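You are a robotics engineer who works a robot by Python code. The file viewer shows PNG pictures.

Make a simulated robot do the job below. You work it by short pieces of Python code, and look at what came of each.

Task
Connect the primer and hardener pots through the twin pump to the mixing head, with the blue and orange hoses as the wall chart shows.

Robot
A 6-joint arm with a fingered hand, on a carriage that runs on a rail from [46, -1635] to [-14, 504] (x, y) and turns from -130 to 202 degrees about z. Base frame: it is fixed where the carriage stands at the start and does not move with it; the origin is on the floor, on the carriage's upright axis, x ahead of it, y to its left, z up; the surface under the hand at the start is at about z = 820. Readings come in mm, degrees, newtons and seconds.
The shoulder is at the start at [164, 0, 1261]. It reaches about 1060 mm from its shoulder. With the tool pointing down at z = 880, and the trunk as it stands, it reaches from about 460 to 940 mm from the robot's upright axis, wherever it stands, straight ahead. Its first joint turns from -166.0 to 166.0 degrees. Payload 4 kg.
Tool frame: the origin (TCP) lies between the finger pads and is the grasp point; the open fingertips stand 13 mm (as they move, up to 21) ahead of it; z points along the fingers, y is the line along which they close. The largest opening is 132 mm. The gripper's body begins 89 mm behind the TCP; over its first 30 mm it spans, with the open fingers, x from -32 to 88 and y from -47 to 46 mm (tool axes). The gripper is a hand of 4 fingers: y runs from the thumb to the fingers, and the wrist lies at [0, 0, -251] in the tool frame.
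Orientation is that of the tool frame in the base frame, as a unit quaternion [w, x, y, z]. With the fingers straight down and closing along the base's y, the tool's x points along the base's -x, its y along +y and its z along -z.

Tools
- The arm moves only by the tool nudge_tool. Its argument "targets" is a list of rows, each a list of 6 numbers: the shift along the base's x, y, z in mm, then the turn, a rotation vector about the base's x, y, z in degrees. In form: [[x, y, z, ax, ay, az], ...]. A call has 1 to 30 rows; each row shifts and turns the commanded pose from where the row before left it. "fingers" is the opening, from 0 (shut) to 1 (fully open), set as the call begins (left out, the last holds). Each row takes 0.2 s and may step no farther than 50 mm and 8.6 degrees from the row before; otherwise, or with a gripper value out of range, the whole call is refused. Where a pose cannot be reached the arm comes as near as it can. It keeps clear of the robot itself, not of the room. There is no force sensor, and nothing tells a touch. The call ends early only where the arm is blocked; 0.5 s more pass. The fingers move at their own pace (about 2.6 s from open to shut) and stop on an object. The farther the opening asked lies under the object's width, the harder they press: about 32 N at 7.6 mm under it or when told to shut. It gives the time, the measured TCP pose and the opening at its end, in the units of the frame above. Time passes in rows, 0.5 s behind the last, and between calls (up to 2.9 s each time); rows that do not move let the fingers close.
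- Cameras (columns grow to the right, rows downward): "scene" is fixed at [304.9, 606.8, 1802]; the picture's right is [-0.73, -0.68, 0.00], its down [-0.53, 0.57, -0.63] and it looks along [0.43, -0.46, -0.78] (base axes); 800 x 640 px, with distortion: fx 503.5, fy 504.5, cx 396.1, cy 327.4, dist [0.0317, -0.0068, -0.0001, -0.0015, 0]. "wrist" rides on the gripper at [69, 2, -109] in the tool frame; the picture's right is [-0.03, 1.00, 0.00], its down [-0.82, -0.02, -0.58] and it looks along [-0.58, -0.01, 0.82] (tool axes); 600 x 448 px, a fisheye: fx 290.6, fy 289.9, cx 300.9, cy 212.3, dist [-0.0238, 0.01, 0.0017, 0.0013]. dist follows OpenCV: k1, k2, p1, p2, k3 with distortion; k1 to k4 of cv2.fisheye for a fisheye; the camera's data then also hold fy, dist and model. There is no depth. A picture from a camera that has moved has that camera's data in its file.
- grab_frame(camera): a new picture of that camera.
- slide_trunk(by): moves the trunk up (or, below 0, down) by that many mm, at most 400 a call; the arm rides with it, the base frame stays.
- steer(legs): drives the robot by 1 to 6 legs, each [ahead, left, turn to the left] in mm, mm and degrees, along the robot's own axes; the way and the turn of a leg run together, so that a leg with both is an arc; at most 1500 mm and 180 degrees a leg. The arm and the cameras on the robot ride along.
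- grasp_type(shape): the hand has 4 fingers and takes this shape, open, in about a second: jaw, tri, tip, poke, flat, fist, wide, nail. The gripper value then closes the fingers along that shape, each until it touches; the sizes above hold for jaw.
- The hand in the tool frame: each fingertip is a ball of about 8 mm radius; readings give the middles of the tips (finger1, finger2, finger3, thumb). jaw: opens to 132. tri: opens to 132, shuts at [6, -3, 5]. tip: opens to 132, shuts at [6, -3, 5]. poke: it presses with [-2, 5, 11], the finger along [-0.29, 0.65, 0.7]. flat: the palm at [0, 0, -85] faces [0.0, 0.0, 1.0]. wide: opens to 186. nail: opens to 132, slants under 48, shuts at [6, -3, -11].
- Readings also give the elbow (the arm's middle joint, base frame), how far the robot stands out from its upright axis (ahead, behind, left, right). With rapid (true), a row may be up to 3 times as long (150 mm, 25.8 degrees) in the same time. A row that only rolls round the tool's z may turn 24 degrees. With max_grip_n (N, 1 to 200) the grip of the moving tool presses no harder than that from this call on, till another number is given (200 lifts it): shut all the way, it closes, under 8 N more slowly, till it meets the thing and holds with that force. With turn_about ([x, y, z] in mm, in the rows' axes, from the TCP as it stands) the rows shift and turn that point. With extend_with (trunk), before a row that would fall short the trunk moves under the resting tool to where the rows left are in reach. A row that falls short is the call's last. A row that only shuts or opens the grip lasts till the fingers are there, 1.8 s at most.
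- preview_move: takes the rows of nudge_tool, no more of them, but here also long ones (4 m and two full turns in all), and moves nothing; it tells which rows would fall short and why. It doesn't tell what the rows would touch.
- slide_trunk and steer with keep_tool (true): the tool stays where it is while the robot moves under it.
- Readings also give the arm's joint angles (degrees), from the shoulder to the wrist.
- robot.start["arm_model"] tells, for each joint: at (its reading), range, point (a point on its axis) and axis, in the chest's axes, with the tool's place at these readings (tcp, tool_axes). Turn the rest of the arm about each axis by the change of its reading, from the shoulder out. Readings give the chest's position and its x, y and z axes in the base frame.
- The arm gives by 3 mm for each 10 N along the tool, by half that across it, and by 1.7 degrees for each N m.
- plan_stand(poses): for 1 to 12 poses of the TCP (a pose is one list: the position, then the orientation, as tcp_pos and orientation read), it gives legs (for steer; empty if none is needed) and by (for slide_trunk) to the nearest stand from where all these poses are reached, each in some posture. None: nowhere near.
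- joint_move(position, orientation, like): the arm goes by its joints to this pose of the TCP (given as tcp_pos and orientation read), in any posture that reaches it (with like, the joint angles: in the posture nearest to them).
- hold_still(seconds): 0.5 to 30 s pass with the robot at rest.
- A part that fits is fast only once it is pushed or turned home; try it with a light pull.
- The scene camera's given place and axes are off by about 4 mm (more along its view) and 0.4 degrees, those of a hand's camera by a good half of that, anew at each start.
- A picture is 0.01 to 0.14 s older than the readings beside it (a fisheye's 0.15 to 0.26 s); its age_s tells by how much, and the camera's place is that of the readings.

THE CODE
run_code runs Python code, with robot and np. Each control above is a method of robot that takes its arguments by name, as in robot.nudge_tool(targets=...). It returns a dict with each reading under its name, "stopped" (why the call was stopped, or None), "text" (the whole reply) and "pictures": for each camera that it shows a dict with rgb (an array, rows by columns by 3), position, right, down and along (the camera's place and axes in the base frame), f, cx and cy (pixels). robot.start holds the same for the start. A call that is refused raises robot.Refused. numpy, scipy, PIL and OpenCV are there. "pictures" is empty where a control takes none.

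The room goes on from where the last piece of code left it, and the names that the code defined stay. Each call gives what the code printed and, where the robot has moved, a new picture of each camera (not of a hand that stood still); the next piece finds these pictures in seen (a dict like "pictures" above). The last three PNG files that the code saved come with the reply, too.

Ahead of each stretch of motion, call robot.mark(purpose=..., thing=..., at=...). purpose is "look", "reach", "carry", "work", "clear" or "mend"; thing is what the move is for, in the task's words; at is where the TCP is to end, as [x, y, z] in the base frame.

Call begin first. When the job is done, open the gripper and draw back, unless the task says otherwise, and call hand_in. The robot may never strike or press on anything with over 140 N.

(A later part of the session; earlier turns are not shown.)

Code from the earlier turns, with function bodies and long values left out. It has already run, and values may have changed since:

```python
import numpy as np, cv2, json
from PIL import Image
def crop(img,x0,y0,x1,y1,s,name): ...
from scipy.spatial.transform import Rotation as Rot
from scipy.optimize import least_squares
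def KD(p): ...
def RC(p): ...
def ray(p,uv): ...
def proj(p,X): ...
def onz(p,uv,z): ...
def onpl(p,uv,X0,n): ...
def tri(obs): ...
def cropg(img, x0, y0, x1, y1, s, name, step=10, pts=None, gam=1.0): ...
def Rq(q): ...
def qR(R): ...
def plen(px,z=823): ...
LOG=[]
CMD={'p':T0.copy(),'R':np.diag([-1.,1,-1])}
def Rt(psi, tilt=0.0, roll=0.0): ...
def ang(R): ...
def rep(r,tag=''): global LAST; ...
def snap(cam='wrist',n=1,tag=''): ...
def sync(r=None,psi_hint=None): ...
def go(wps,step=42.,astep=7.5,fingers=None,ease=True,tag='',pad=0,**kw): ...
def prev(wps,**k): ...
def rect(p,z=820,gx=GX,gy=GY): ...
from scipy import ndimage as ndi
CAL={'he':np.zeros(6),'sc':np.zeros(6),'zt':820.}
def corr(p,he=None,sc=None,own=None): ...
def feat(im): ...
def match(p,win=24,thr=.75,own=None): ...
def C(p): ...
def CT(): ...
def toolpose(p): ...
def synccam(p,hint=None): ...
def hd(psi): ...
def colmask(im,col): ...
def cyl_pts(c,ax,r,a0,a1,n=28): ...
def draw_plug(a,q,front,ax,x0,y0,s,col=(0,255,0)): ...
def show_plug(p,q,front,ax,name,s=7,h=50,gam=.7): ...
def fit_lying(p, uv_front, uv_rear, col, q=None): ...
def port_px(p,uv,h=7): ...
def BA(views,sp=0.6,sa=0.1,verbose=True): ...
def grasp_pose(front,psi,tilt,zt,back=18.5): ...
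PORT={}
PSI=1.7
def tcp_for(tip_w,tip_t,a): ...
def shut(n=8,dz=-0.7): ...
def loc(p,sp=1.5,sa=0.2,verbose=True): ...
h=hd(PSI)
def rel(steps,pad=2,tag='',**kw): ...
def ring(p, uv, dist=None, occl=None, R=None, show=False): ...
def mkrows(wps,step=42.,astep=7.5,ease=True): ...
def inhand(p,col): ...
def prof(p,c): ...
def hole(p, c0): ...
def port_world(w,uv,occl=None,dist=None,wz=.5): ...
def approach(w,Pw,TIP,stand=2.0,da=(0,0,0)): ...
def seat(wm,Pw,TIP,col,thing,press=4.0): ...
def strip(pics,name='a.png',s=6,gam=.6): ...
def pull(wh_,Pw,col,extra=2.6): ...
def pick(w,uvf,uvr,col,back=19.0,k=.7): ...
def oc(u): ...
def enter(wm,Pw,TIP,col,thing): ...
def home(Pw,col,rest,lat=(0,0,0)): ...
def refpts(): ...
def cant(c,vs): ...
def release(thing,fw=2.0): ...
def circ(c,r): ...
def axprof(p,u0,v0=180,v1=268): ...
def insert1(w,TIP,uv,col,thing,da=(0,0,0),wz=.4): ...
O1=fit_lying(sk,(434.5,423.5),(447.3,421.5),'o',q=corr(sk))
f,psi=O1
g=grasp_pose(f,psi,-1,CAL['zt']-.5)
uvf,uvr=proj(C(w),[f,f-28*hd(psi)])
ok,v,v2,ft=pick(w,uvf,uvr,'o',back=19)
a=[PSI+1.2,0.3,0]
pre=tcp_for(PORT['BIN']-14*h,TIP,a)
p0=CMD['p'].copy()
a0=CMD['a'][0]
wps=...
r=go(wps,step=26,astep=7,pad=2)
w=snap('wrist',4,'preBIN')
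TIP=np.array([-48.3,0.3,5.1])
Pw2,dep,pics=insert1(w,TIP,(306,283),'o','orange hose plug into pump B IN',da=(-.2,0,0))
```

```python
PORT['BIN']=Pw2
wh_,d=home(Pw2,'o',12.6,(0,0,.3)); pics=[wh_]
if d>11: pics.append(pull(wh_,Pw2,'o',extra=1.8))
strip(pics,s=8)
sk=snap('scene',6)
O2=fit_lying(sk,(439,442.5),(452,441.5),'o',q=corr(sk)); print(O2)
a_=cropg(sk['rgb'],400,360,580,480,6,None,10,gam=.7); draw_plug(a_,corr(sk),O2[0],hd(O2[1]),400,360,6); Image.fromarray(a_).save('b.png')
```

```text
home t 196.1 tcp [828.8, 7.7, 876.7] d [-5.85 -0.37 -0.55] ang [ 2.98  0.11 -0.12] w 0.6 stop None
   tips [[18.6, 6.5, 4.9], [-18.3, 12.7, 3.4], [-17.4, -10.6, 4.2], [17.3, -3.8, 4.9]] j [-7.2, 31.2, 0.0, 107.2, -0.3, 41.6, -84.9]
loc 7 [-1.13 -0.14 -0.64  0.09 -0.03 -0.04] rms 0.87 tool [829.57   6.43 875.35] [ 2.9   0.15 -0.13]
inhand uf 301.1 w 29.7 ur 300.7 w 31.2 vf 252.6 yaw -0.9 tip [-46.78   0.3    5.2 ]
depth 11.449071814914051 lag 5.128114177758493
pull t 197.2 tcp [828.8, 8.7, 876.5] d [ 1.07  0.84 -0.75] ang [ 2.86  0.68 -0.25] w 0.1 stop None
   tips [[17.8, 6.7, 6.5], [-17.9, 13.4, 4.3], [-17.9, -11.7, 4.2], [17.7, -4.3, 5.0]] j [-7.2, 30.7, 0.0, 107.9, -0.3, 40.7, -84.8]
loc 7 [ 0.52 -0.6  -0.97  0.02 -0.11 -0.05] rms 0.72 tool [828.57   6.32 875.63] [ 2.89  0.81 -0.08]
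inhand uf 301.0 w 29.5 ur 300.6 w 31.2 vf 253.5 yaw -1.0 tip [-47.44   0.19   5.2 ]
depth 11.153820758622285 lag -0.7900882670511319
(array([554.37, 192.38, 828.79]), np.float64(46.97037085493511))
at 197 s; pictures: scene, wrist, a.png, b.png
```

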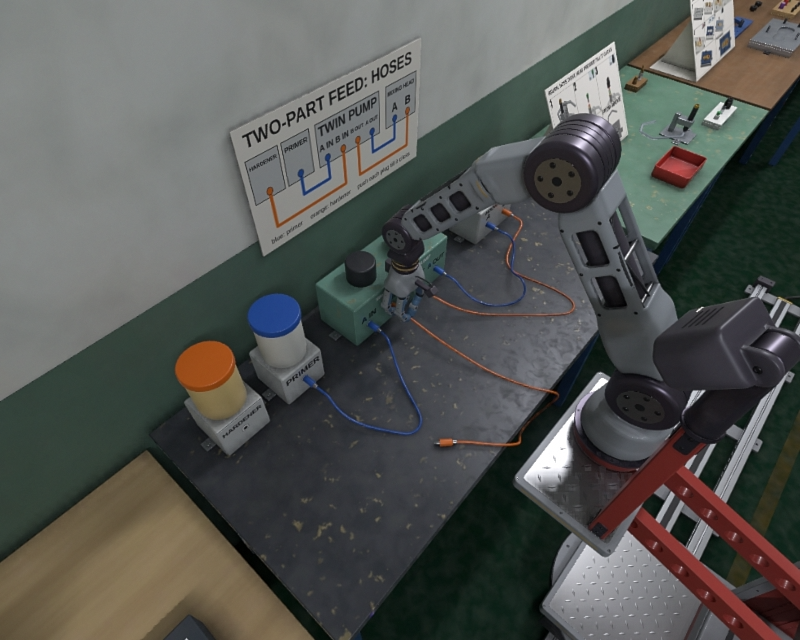

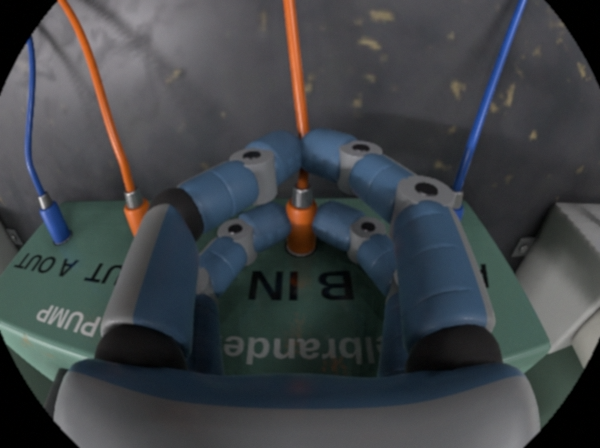

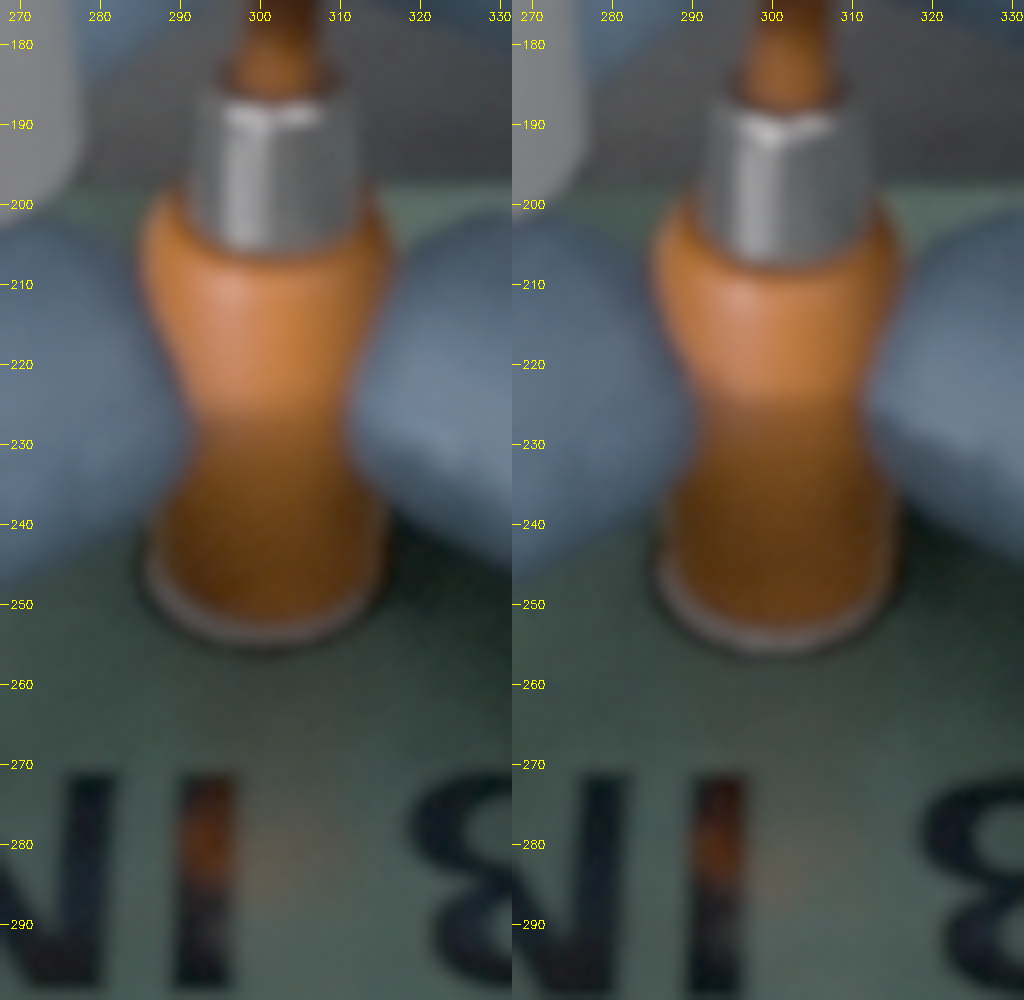

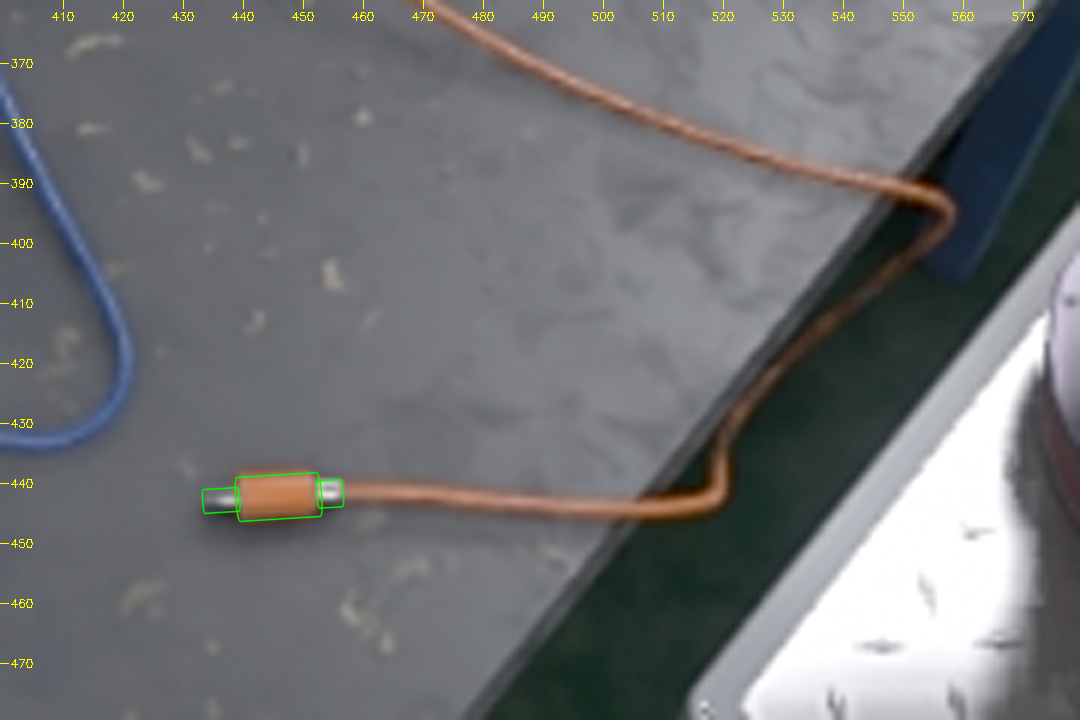

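```python
release('orange hose plug in pump B IN',1.8)
f,psi=O2; g=grasp_pose(f,psi,-1,CAL['zt']-.5,20); print(g)
robot.mark(purpose='reach',thing='orange hose, last plug',at=[round(v) for v in g])
p0=CMD['p'].copy()
wps=[(p0+[-10,0,26],[3,0,0]),(p0+[-55,18,66],[9,0,0]),([650,105,945],[28,0,0]),(g+[26,-8,76],[psi-4,-1,0]),(g+[0,0,36],[psi,-1,0])]; prev(wps+[(g,[psi,-1,0])],step=38)
r=go(wps,step=38,astep=8.4,pad=2)
w=snap('wrist',4,'hover o2'); loc(w); print('err',toolpose(w)[0]-CMD['p'])
cropg(w['rgb'],200,80,400,300,4,'b.png',20,gam=.7)
uvf,uvr=proj(C(w),[f,f-28*hd(psi)])
ok,v,v2,ft=pick(w,uvf,uvr,'o',back=20.7)
if ok: TIP,yw=inhand(v2,'o'); loc(v2)
```

```text
open t 198.4 tcp [827.9, 5.4, 875.8] d [-1.63 -2.51 -1.45] ang [ 2.98  0.46 -0.13] w 27.6 stop None
   tips [[18.0, 21.0, 5.1], [-18.1, 21.1, 5.7], [-18.0, -21.2, 5.3], [17.6, -20.9, 5.5]] j [-7.1, 30.8, 0.0, 107.9, -0.3, 40.9, -85.0]
[528.51 164.67 834.2 ]
17 every row is in reach
fingertips at the last pose, as now bent (base frame): [[500.0, 165.0, 829.0], [524.0, 192.0, 828.0], [555.0, 163.0, 828.0], [530.0, 136.0, 829.0]]
 t 202.1 tcp [525.8, 164.9, 868.9] d [-2.71  0.23 -1.3 ] ang [46.77 -1.02 -0.06] w 27.6 stop None
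   tips [[18.0, 21.0, 5.1], [-18.1, 21.1, 5.7], [-18.0, -21.2, 5.3], [17.6, -20.9, 5.5]] j [-45.0, 12.6, 0.0, 142.7, -0.6, 25.6, -90.6]
loc 10 [-0.94 -0.84  0.31 -0.05  0.01 -0.07] rms 0.37 tool [526.09 164.58 869.51] [46.66 -0.93 -0.21]
err [-2.42 -0.09 -0.69]
plug [555.91 193.86 828.79] 45.86478282748524
down t 203.8 tcp [529.7, 164.9, 835.1] d [-1.02 -1.31  0.52] ang [46.01 -0.86 -0.26] w 27.6 stop None
   tips [[18.0, 21.0, 5.1], [-18.1, 21.1, 5.7], [-18.0, -21.2, 5.3], [17.6, -20.9, 5.5]] j [-44.6, 18.2, 0.0, 143.3, -0.7, 19.4, -90.2]
loc 11 [-0.27  0.71  0.41  0.06  0.03 -0.21] rms 0.53 tool [530.31 165.14 834.97] [45.9  -0.79 -0.24]
in tool [-38.18   1.24   5.65] -0.28139342895616437
shut t 205.5 tcp [529.7, 165.0, 835.4] d [-1.02 -1.21  1.22] ang [46.01 -0.96 -0.21] w 2.4 stop None
   tips [[18.5, 7.9, 6.1], [-18.1, 13.9, 4.8], [-17.3, -12.6, 5.2], [17.4, -8.8, 6.0]] j [-44.5, 18.2, 0.0, 143.2, -0.6, 19.5, -90.4]
shut t 206.0 tcp [529.6, 165.1, 835.4] d [-1.12 -1.11  1.22] ang [46.01 -0.86 -0.26] w 0.6 stop None
   tips [[17.8, 8.0, 7.3], [-17.5, 12.4, 5.1], [-18.5, -11.6, 4.5], [17.4, -8.8, 6.0]] j [-44.6, 18.2, 0.0, 143.2, -0.6, 19.5, -90.3]
inhand uf 302.5 w 29.6 ur 300.9 w 32.5 vf 257.8 yaw 0.7 tip [-50.58   1.47   5.2 ]
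loc 11 [-0.88  0.06  0.92  0.08  0.1  -0.13] rms 0.43 tool [529.5  164.69 835.69] [45.99 -0.87 -0.15]
at 206 s; pictures: scene, wrist, b.png, a.png
```

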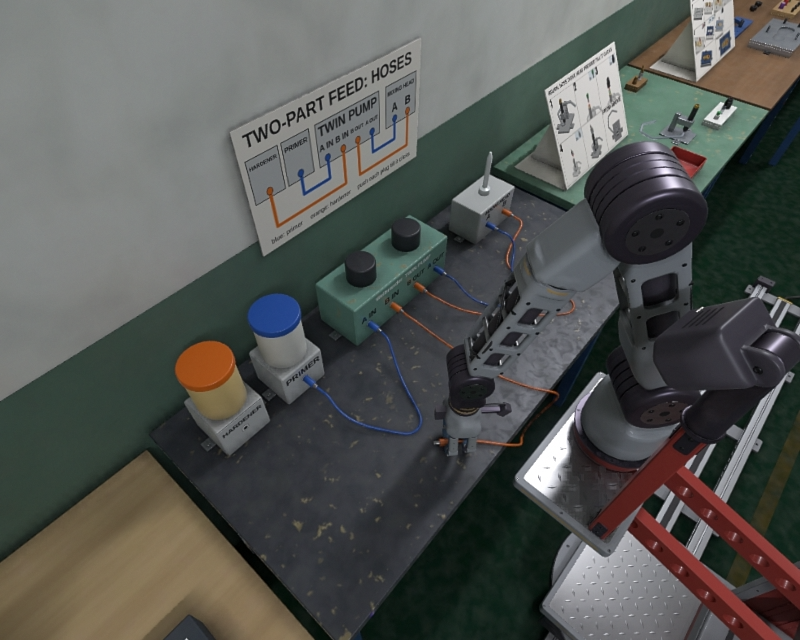

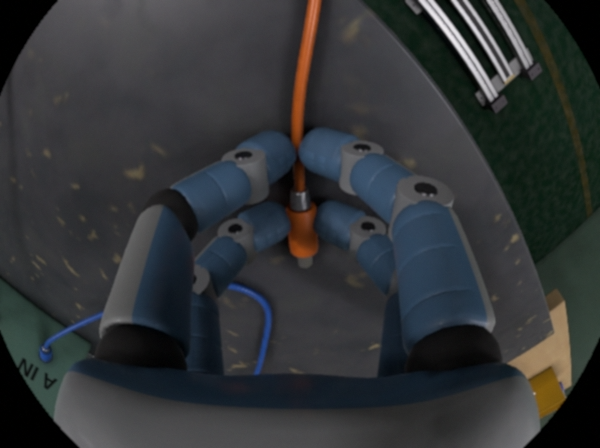

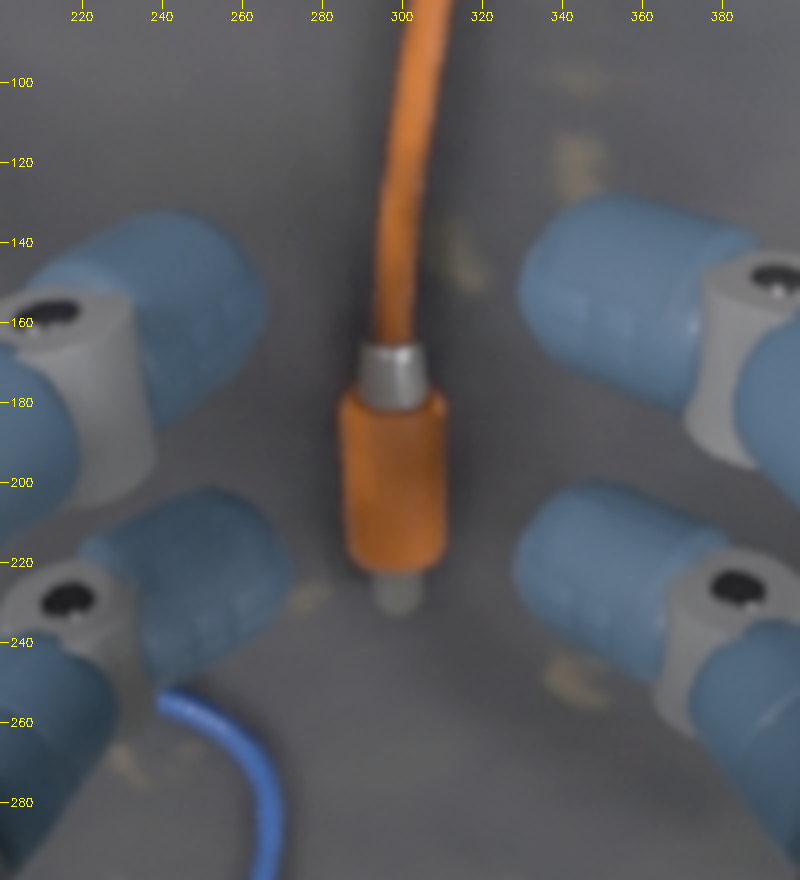

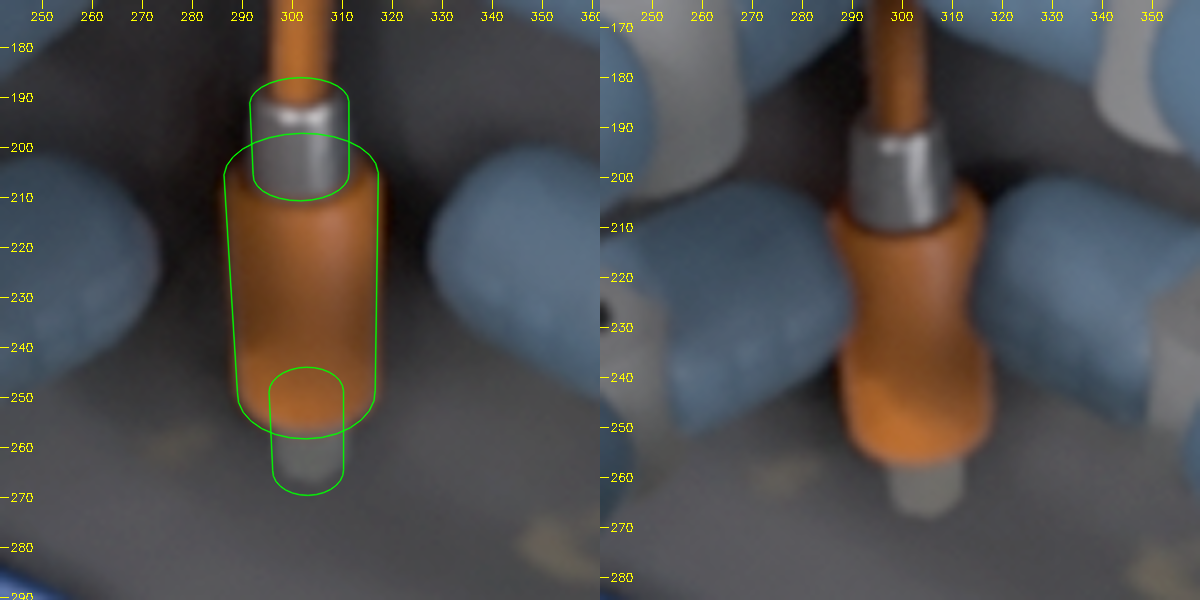

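```python
TIP=np.array([-50.9,2.0,5.7]); PORT['hard']=np.array([852.2,452.8,870.9])
a=[PSI-1.5,1.0,0]; pre=tcp_for(PORT['hard']-14*h,TIP,a); print(pre)
p0=CMD['p'].copy(); a0=CMD['a'][0]
wps=[(p0+[1,2,24],[a0,-1,0]),([545,225,915],[46,0,0]),([580,345,940],[38,0,0]),([670,432,922],[16,.5,0]),(pre+[-42,-2,16],[a[0]+3,1,0]),(pre+[-14,0,1],a),(pre,a)]
prev(wps+[(pre+30*h,a)],step=32,astep=7)
robot.mark(purpose='carry',thing='orange hose to the hardener pot',at=[round(x) for x in pre+26*h])
r=go(wps,step=32,astep=7,pad=2)
w=snap('wrist',4,'preHARD'); loc(w); print('err',toolpose(w)[0]-CMD['p'])
Image.fromarray(np.hstack([cropg(x['rgb'],250,130,350,320,6,None,10,gam=.7) for x in (v2,w)])).save('a.png')
_=inhand(w,'o')
```

```text
[787.22 450.21 875.71]
21 every row is in reach
fingertips at the last pose, as now bent (base frame): [[798.0, 458.0, 868.0], [834.0, 464.0, 870.0], [834.0, 439.0, 871.0], [798.0, 441.0, 869.0]]
 t 210.5 tcp [786.8, 449.4, 875.6] d [-0.42 -0.81 -0.11] ang [-0.    1.26 -0.23] w 0.2 stop None
   tips [[17.8, 8.0, 7.3], [-17.5, 12.4, 5.1], [-18.5, -11.6, 4.5], [17.4, -8.8, 6.0]] j [-46.4, 51.1, 0.0, 68.1, -1.2, 60.1, -42.6]
few 1
err [-0.38 -1.48  1.08]
inhand uf 302.8 w 28.7 ur 301.0 w 31.5 vf 257.5 yaw 0.9 tip [-50.4    1.67   5.2 ]
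at 211 s; pictures: scene, wrist, a.png
```

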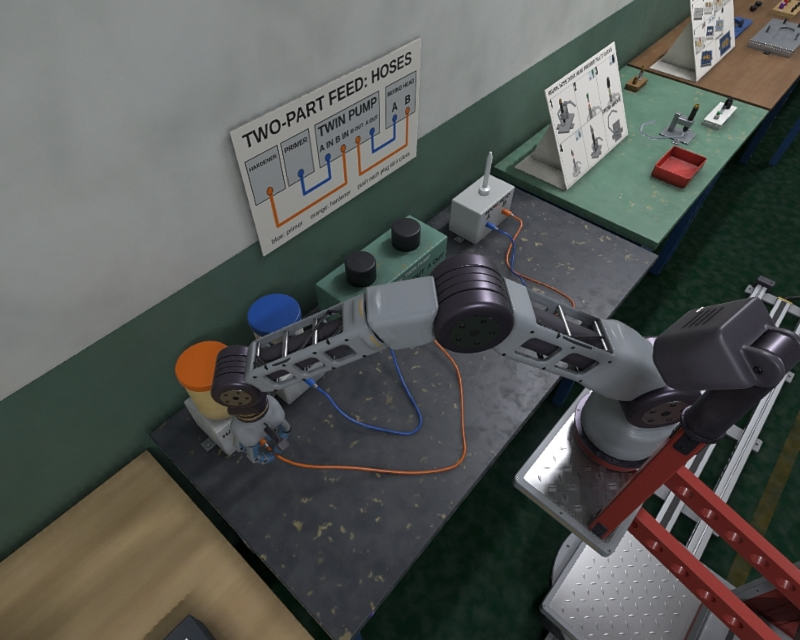

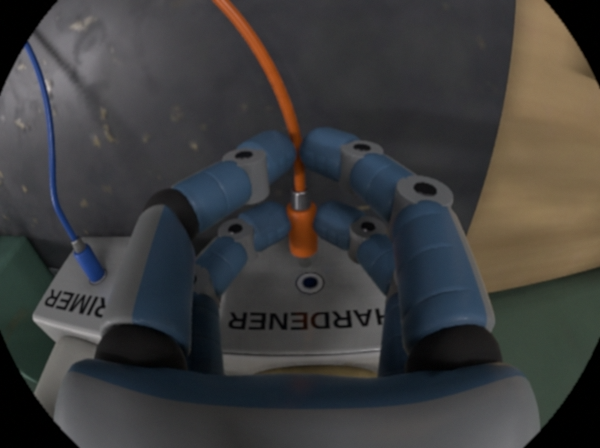

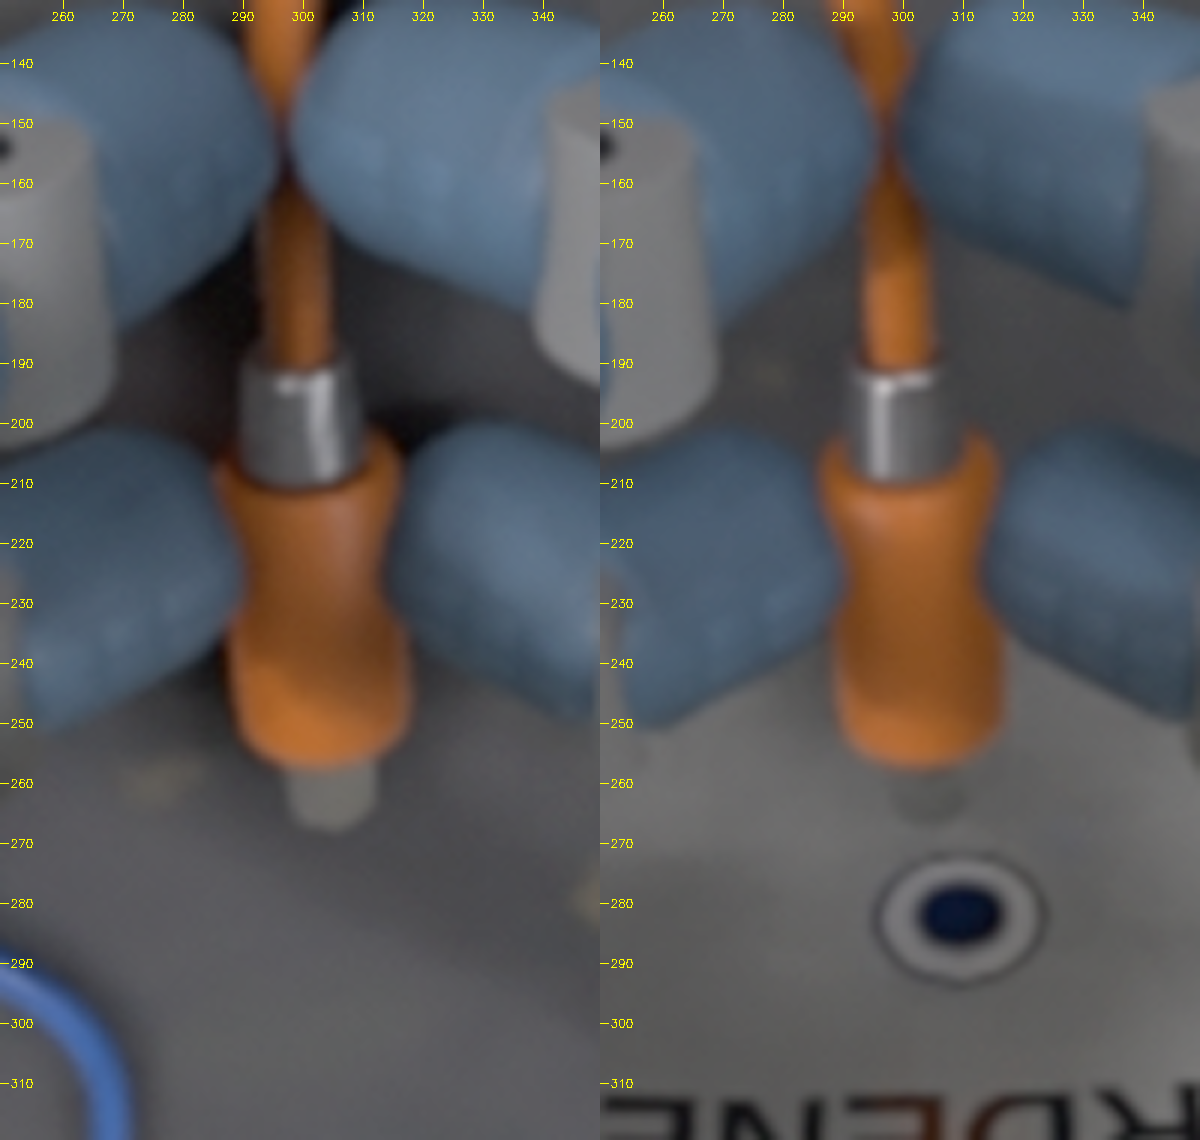

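```python
TIP=np.array([-50.8,1.9,5.6])
Pw2,dep,pics=insert1(w,TIP,(309.6,282.3),'o','orange hose plug into the hardener pot',da=(.3,0,0),wz=.1)
```

```text
ring [-64.87   4.75   4.57] [309.54 282.33] 72 0.037 [851.79 453.58 873.66] [855.15 453.61 870.9 ]
move [11.89  2.54  0.9 ]
approach t 212.0 tcp [796.3, 449.9, 876.8] d [-2.81 -2.84  0.19] ang [ 0.69  1.14 -0.24] w 0.2 stop None
   tips [[17.8, 8.0, 7.3], [-17.5, 12.4, 5.1], [-18.5, -11.6, 4.5], [17.4, -8.8, 6.0]] j [-45.9, 52.5, 0.0, 65.1, -1.1, 61.6, -43.6]
few 1
err [-1.32 -1.96  0.26] tip-port [-3.45 -0.21 -0.91]
ring [-54.68   1.56   5.95] [303.88 269.22] 48 0.031 [852.56 453.09 872.21] [854.02 453.08 870.9 ]
tip-port [-4.04  0.28  0.39]
enter t 213.4 tcp [806.7, 451.5, 875.7] d [-0.94 -1.18 -0.6 ] ang [ 0.69  1.03 -0.24] w 0.1 stop None
   tips [[17.8, 8.0, 7.3], [-17.5, 12.4, 5.1], [-18.5, -11.6, 4.5], [17.4, -8.8, 6.0]] j [-45.3, 53.7, 0.0, 62.9, -1.0, 62.8, -44.2]
few 1
inhand uf 302.4 w 28.5 ur 301.0 w 31.9 vf 256.8 yaw 0.3 tip [-49.89   1.28   5.2 ]
tip-port [ 5.64  0.19 -1.98]
at 213 s; pictures: scene, wrist, a.png
```

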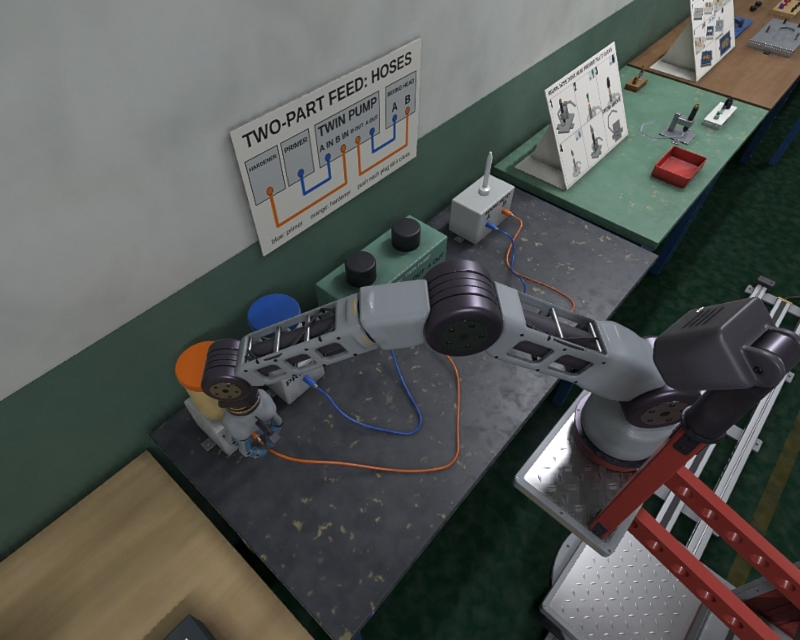

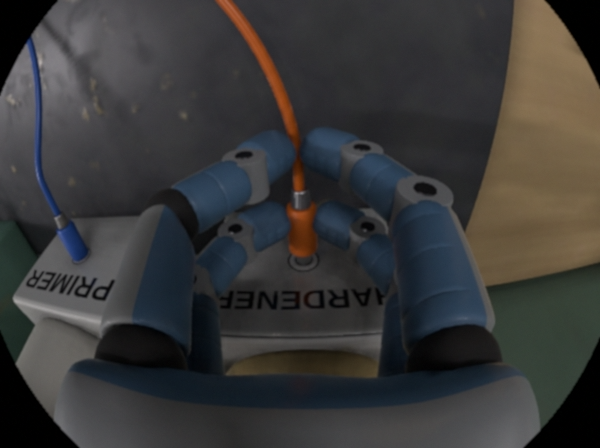

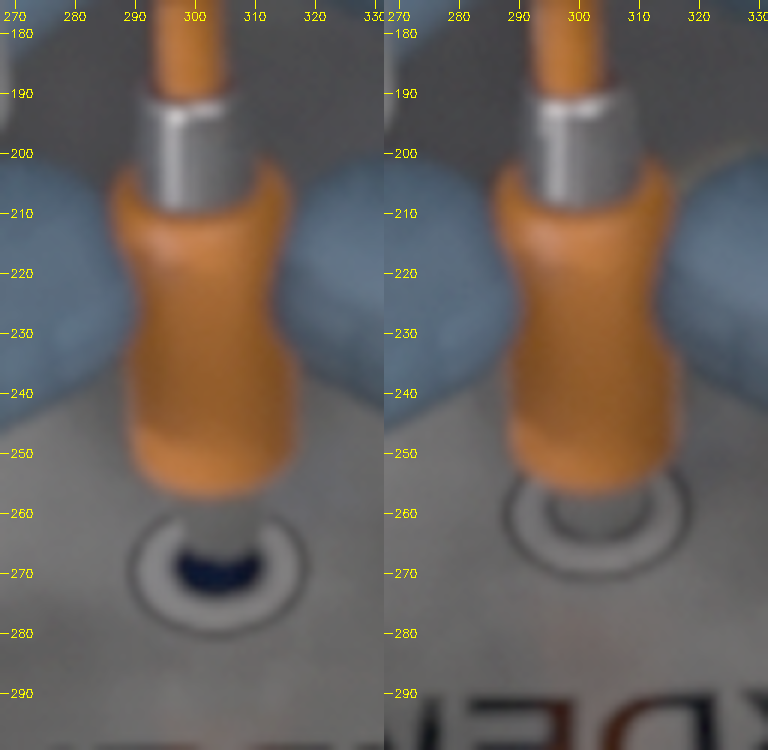

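```python
we_=pics[-1]; c,n,e=ring(we_,(303,260.3),162,lambda u:u[1]<258 and abs(u[0]-303)<15); print(c,n,e); dep=c[0]-TIP[0]; print('depth',dep)
T,R=toolpose(we_); Pw2=T+R@c; dz=float(np.clip(TIP[2]-c[2],0,1.0))*.5+.2
wh_,d=home(Pw2,'o',12-dep+4.8,(0,.3,dz)); pics=[wh_]
vs,P=axprof(wh_,302.5); g_=P.mean(1); ch=P[:,0]-P[:,2]; m=vs>240; vf=vs[m][np.argmax(ch[m]<(np.median(ch[(vs>243)&(vs<249)])+np.median(ch[vs>265]))/2)]; m2=(vs>vf+.8)&(vs<vf+12); vr=vs[m2][g_[m2].argmin()]; print('front',vf,'ring',vr)
if vr-vf<3.5: pics.append(pull(wh_,Pw2,'o',extra=2.0))
strip(pics,s=8)
```

```text
[-45.36   1.32   4.49] 40 0.03039264018676402
depth 5.436668979380258
home t 214.8 tcp [815.2, 452.8, 875.2] d [-3.8  -0.51 -1.8 ] ang [ 0.46  0.69 -0.  ] w 0.5 stop None
   tips [[17.5, 6.7, 6.0], [-17.6, 11.7, 4.4], [-17.9, -10.7, 5.6], [18.2, -7.9, 5.6]] j [-44.8, 54.9, 0.0, 60.4, -0.7, 64.2, -44.8]
few 0
inhand uf 302.5 w 29.3 ur 301.0 w 31.4 vf 255.7 yaw 0.5 tip [-49.05   1.39   5.2 ]
depth 11.296860699910921 lag 3.967489788434752
front 255.7999999999957 ring 259.99999999999545
at 215 s; pictures: scene, wrist, a.png
```

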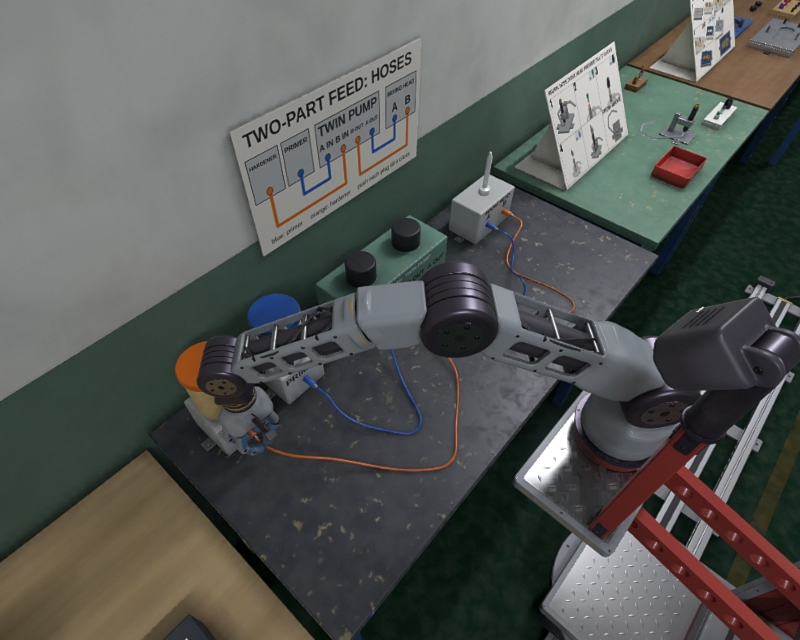

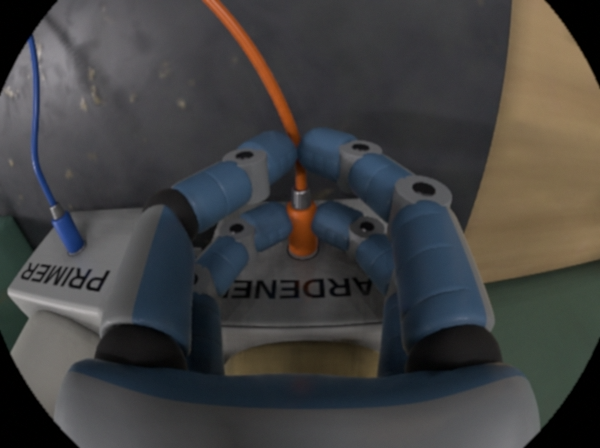

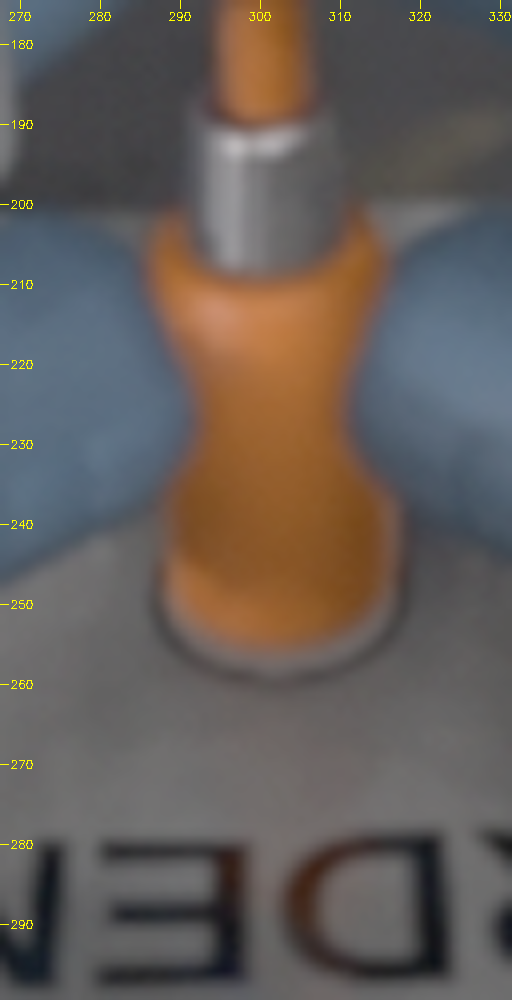

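```python
def gap(p,u,col='o'):
    vs,P=axprof(p,u); g_=P.mean(1); ch=(P[:,0]-P[:,2])*(1 if col=='o' else -1); m=vs>240; vf=vs[m][np.argmax(ch[m]<(np.median(ch[(vs>243)&(vs<249)])+np.median(ch[vs>265]))/2)]; m2=(vs>vf+.8)&(vs<vf+8); vr=vs[m2][g_[m2].argmin()]; print('front %.1f ring %.1f diff %.1f'%(vf,vr,vr-vf)); return vr-vf
a=CMD['a']+[0,1.0,0]
r=go([(CMD['p']+2.2*h+[0,.3,-.3],a)],step=1.2,astep=.6,ease=False,pad=3,tag='press')
wh2=snap('wrist',4,'home2'); gap(wh_,302.5); gap(wh2,302.5); print((CMD['p']-toolpose(wh2)[0])@h)
strip([wh_,wh2],s=8)
```

```text
press t 215.9 tcp [815.4, 452.2, 876.1] d [-5.8  -1.48 -0.6 ] ang [ 0.23  1.6  -0.  ] w 0.5 stop None
   tips [[17.5, 6.7, 6.0], [-17.6, 11.7, 4.4], [-17.9, -10.7, 5.6], [18.2, -7.9, 5.6]] j [-44.9, 54.6, 0.0, 61.0, -1.3, 63.4, -44.3]
front 255.8 ring 260.0 diff 4.2
front 255.0 ring 257.3 diff 2.3
5.501966254878235
at 216 s; pictures: scene, wrist, a.png
```

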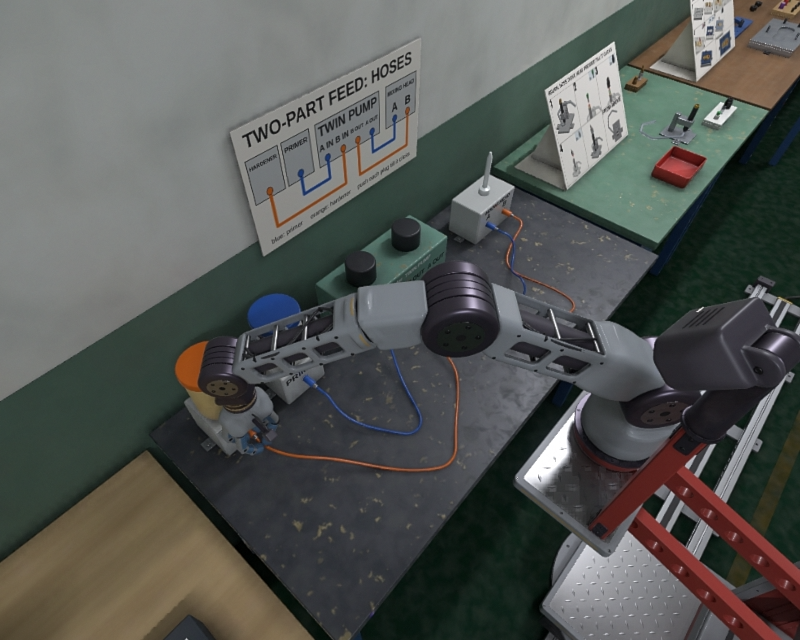

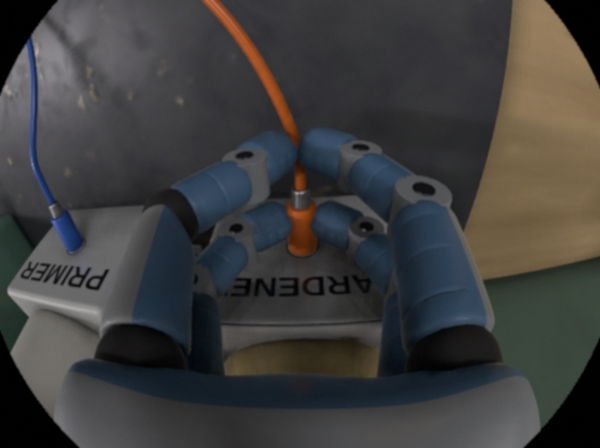

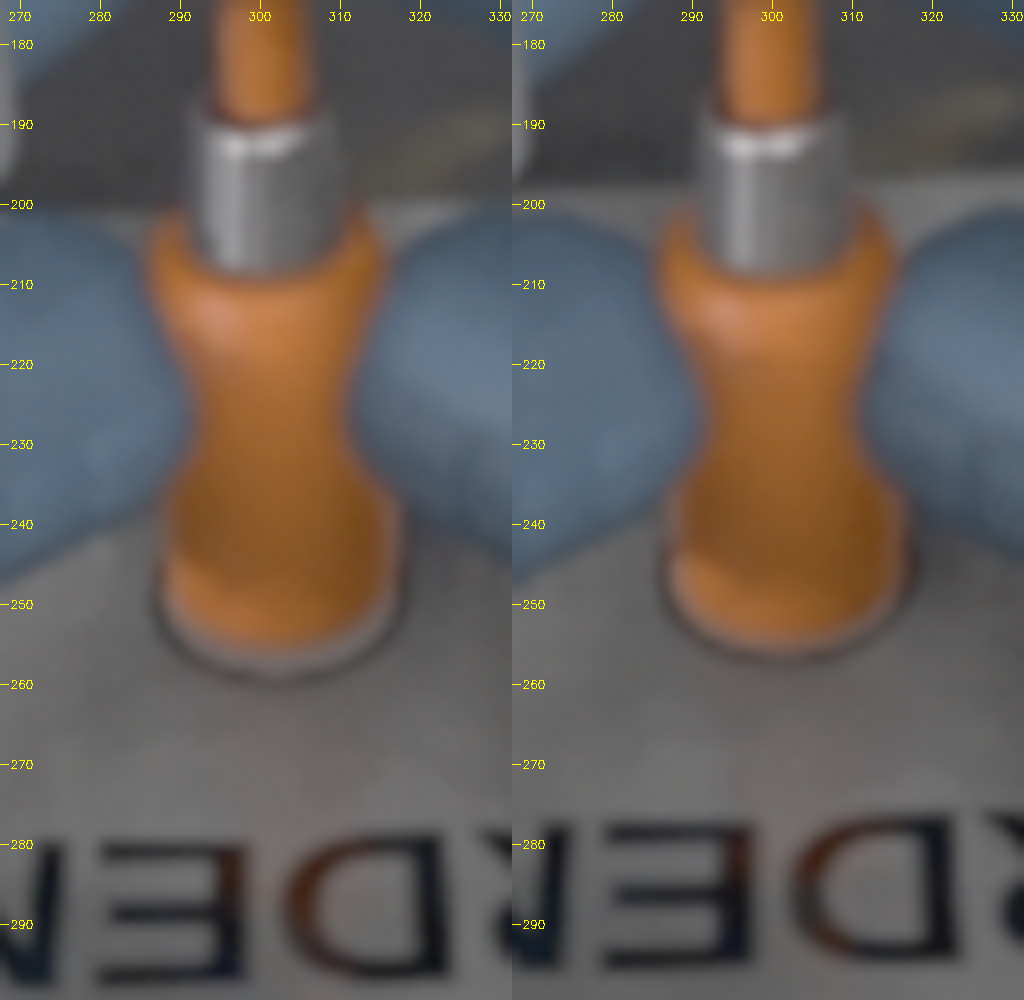

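```python
wp=pull(wh2,Pw2,'o',extra=1.8); strip([wh2,wp],s=8)
def gap2(p,col):
    im=p['rgb'].astype(np.float32); M=(im[...,0]-im[...,2])*(1 if col=='o' else -1); row=M[243:248,280:322].mean(0); xs=np.arange(280,322); m=row>.5*row.max(); u=xs[m].mean()
    vs,P=axprof(p,u); g_=P.mean(1); ch=(P[:,0]-P[:,2])*(1 if col=='o' else -1); m=vs>243
    vf=vs[m][np.argmax(ch[m]<(np.median(ch[(vs>243)&(vs<249)])+np.median(ch[vs>264]))/2)]
    m2=(vs>vf+.8)&(vs<vf+6); vr=vs[m2][g_[m2].argmin()]
    # falling edge from the bright ring to its dark rim
    m3=(vs>vf-.5)&(vs<vr); ve=vs[m3][np.gradient(g_)[m3].argmin()]
    m4=(vs>200)&(vs<215); vj=vs[m4][np.gradient(g_)[m4].argmin()]
    return 'front %.1f rim-front %.1f edge-front %.1f edge-junc %.1f'%(vf,vr-vf,ve-vf,ve-vj)
seq=[p for p in LOG if p['tag'] in('home','home2','pull') and p['cam']=='wrist']
for p in seq:
    T=p['T']; n=min(PORT,key=lambda k:abs(PORT[k][1]-T[1])); col='o' if n in('HB','BOUT','BIN','hard') else 'b'
    try: print(n,p['tag'],gap2(p,col))
    except Exception as ex: print(n,p['tag'],ex)
```

```text
pull t 217.2 tcp [814.6, 452.0, 877.0] d [ 0.7  -1.46  0.3 ] ang [0.35 2.06 0.11] w 0.2 stop None
   tips [[17.6, 7.9, 5.7], [-18.1, 13.2, 5.9], [-17.9, -10.7, 5.6], [18.1, -8.7, 6.7]] j [-45.1, 53.8, 0.0, 62.4, -1.6, 62.2, -44.0]
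few 0
inhand uf 303.2 w 29.1 ur 301.6 w 31.2 vf 255.6 yaw 0.6 tip [-49.01   1.76   5.2 ]
depth 12.298123661385764 lag -2.05744690062234
HB home front 251.6 rim-front 6.0 edge-front 5.1 edge-junc 52.9
HB home2 front 251.5 rim-front 2.5 edge-front 1.5 edge-junc 49.7
HB pull front 251.9 rim-front 2.1 edge-front 1.3 edge-junc 48.2
BOUT home front 254.5 rim-front 2.6 edge-front 1.3 edge-junc 48.2
BOUT pull front 254.9 rim-front 2.4 edge-front 1.0 edge-junc 47.9
AOUT home front 251.3 rim-front 3.4 edge-front 2.2 edge-junc 50.1
AOUT pull front 252.2 rim-front 3.0 edge-front 2.0 edge-junc 49.5
HA home front 249.9 rim-front 4.5 edge-front 3.4 edge-junc 53.2
HA home front 254.6 rim-front 2.0 edge-front 1.0 edge-junc 48.4
HA pull front 254.3 rim-front 2.2 edge-front 1.3 edge-junc 48.0
HA pull front 254.7 rim-front 1.8 edge-front 0.9 edge-junc 47.4
prim home front 257.0 rim-front 4.2 edge-front 2.8 edge-junc 50.6
prim pull front 257.3 rim-front 3.2 edge-front 2.1 edge-junc 49.2
AIN home front 251.7 rim-front 4.3 edge-front 2.9 edge-junc 50.3
AIN pull front 252.8 rim-front 4.1 edge-front 2.7 edge-junc 49.2
BIN home front 252.8 rim-front 3.4 edge-front 2.0 edge-junc 49.4
BIN pull front 253.6 rim-front 3.5 edge-front 2.1 edge-junc 48.7
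hard home front 255.8 rim-front 4.2 edge-front 2.7 edge-junc 43.8
hard home2 front 255.1 rim-front 2.3 edge-front 0.6 edge-junc 41.1
hard pull front 255.7 rim-front 2.2 edge-front 1.0 edge-junc 41.7
at 217 s; pictures: scene, wrist, a.png
```

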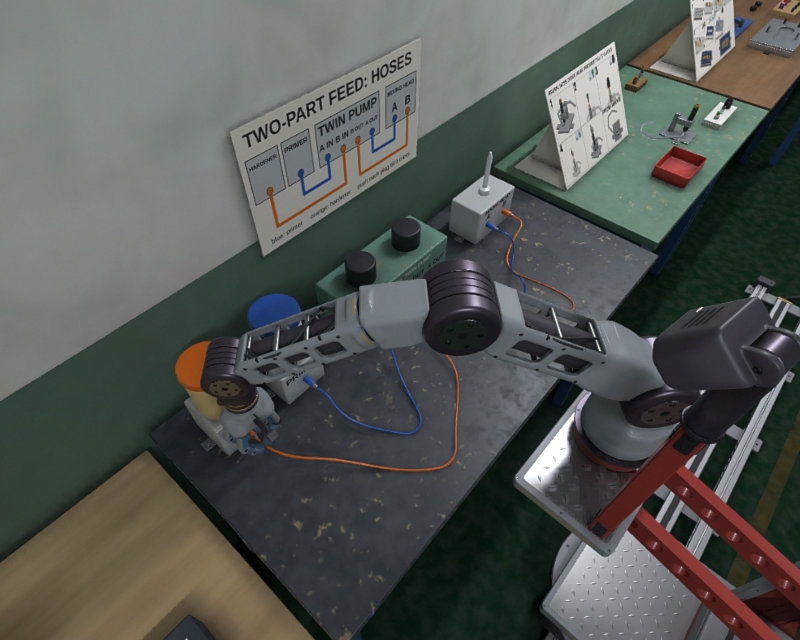

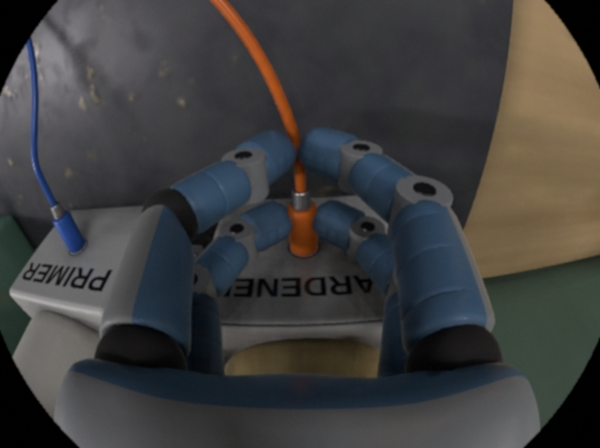

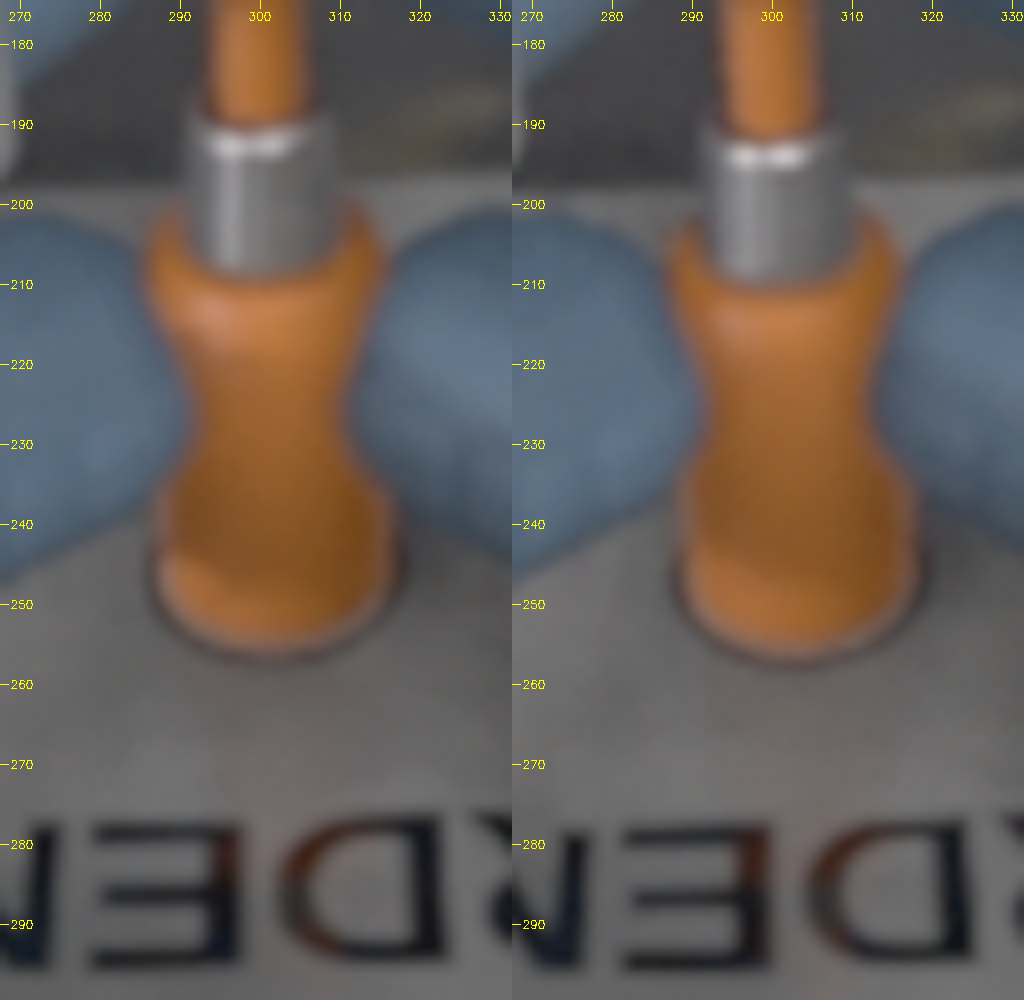

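```python
def relpose(pa,pb,face,verbose=True):
    qa=C(pa); ga=cv2.cvtColor(pa['rgb'],cv2.COLOR_RGB2GRAY); gb=cv2.cvtColor(pb['rgb'],cv2.COLOR_RGB2GRAY)
    f=pa['rgb'].astype(int); bad=((f[...,2]-f[...,0])>14)|((f[...,0]-f[...,1])>25); bad[365:]=1
    hand=np.zeros(ga.shape,np.uint8); cv2.fillPoly(hand,[np.array([(90,370),(100,280),(150,190),(265,120),(335,120),(450,175),(505,330),(500,370),(380,370),(382,290),(340,250),(320,265),(282,265),(265,250),(220,290),(222,370)])],1)
    bad=ndi.binary_dilation(ndi.binary_opening(bad),iterations=5)|(hand>0)
    yy,xx=np.mgrid[:448,:600]; bad|=np.hypot(xx-301,yy-212)>295
    P=cv2.goodFeaturesToTrack(cv2.GaussianBlur(ga,(0,0),1),200,.01,7,mask=(~bad).astype(np.uint8),blockSize=7)
    nrm=lambda g:np.clip(128+3*(g.astype(np.float32)-cv2.GaussianBlur(g.astype(np.float32),(0,0),5)),0,255).astype(np.uint8)
    Q,st,_=cv2.calcOpticalFlowPyrLK(nrm(ga),nrm(gb),P,None,winSize=(15,15),maxLevel=2); P=P.reshape(-1,2);Q=Q.reshape(-1,2); X=[];U=[];kind=[]
    for u,v,s in zip(P,Q,st.ravel()):
        if not s: continue
        A=onz(qa,u,CAL['zt']); dd=(A-face)@h
        if ray(qa,u)[2]<0 and dd<-6 and A[1]<545 and A[1]>-640 and A[0]>480: X.append(A);U.append(v);kind.append(0)
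        elif dd>3:
            B=onpl(qa,u,face,h)
            if 840<B[2]<908 and (abs(B[1]-face[1])<48 or (face[1]>400 and abs(B[1]-293)<48)): X.append(B);U.append(v);kind.append(1)
    X=np.array(X);U=np.array(U)
    def cam(x):
        q=dict(qa); q['position']=qa['position']+x[:3]; q['right'],q['down'],q['along']=(Rot.from_rotvec(np.radians(x[3:])).as_matrix()@RC(qa).T).T; return q
    s=least_squares(lambda x:(proj(cam(x),X)-U).ravel(),np.zeros(6),loss='cauchy',f_scale=.15); qb=cam(s.x)
    Ta,Ra=toolpose(pa); pin=Ta+Ra@np.array([-30,0,5]); pinb=qb['position']+Rot.from_rotvec(np.radians(s.x[3:])).as_matrix()@(pin-qa['position'])
    print('n',np.bincount(kind),'med res',np.median(np.abs(s.fun)).round(3),'rot',s.x[3:],'hand point at plug front moves',pinb-pin); return qa,qb
relpose(wh_,wh2,Pw2); relpose(wh2,wp,Pw2)
allp=[p for p in LOG if p['cam']=='wrist' and p['tag'] in('enter','home','pull')]
for n in ('BOUT','AOUT','prim','AIN','BIN','hard'):
    ps=[p for p in allp if abs(p['T'][1]-PORT[n][1])<20]; print(n,[p['tag'] for p in ps])
    for a_,b_ in zip(ps[:-1],ps[1:]): relpose(a_,b_,PORT[n] if n!='hard' else Pw2)
```

```text
n [21 38] med res 0.039 rot [ 0.08 -0.8  -0.12] hand point at plug front moves [1.37 0.34 0.5 ]
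n [21 42] med res 0.069 rot [ 0.17 -0.54  0.  ] hand point at plug front moves [-1.18 -0.92  0.79]
BOUT ['enter', 'home', 'pull']
n [60 18] med res 8.363 rot [-0.15  1.93 -0.01] hand point at plug front moves [ 5.71  0.04 -3.91]
n [58 16] med res 0.034 rot [ 0.08 -0.55 -0.05] hand point at plug front moves [-0.79  0.37  0.54]
AOUT ['enter', 'home', 'pull']
n [36 18] med res 0.176 rot [0.07 0.15 0.09] hand point at plug front moves [ 9.66  0.3  -0.22]
n [43 15] med res 0.049 rot [-0.11 -0.48 -0.01] hand point at plug front moves [-1.02 -0.2   0.83]
prim ['enter', 'home', 'pull']
n [44 30] med res 6.891 rot [-0.03  1.67  0.05] hand point at plug front moves [ 4.66  0.15 -4.36]
n [47 25] med res 0.047 rot [ 0.13 -0.5  -0.03] hand point at plug front moves [-0.65  0.06  0.92]
AIN ['enter', 'home', 'pull']
n [67 16] med res 6.976 rot [-0.07  1.98 -0.06] hand point at plug front moves [ 2.53 -0.18 -4.84]
n [65 16] med res 0.061 rot [-0.03 -0.56 -0.04] hand point at plug front moves [-1.25  0.81  0.86]
BIN ['enter', 'home', 'pull']
n [75 19] med res 0.264 rot [-0.04  0.16 -0.01] hand point at plug front moves [8.77 0.08 1.22]
n [71 19] med res 0.08 rot [ 0.07 -0.59 -0.  ] hand point at plug front moves [-0.87  0.    0.38]
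hard ['enter', 'home', 'pull']
n [23 45] med res 0.087 rot [ 0.11  0.32 -0.12] hand point at plug front moves [7.79 0.24 0.78]
n [21 38] med res 0.063 rot [ 0.24 -1.31 -0.13] hand point at plug front moves [ 0.21 -0.57  1.26]
at 217 s; pictures: none, as the robot has not moved
```

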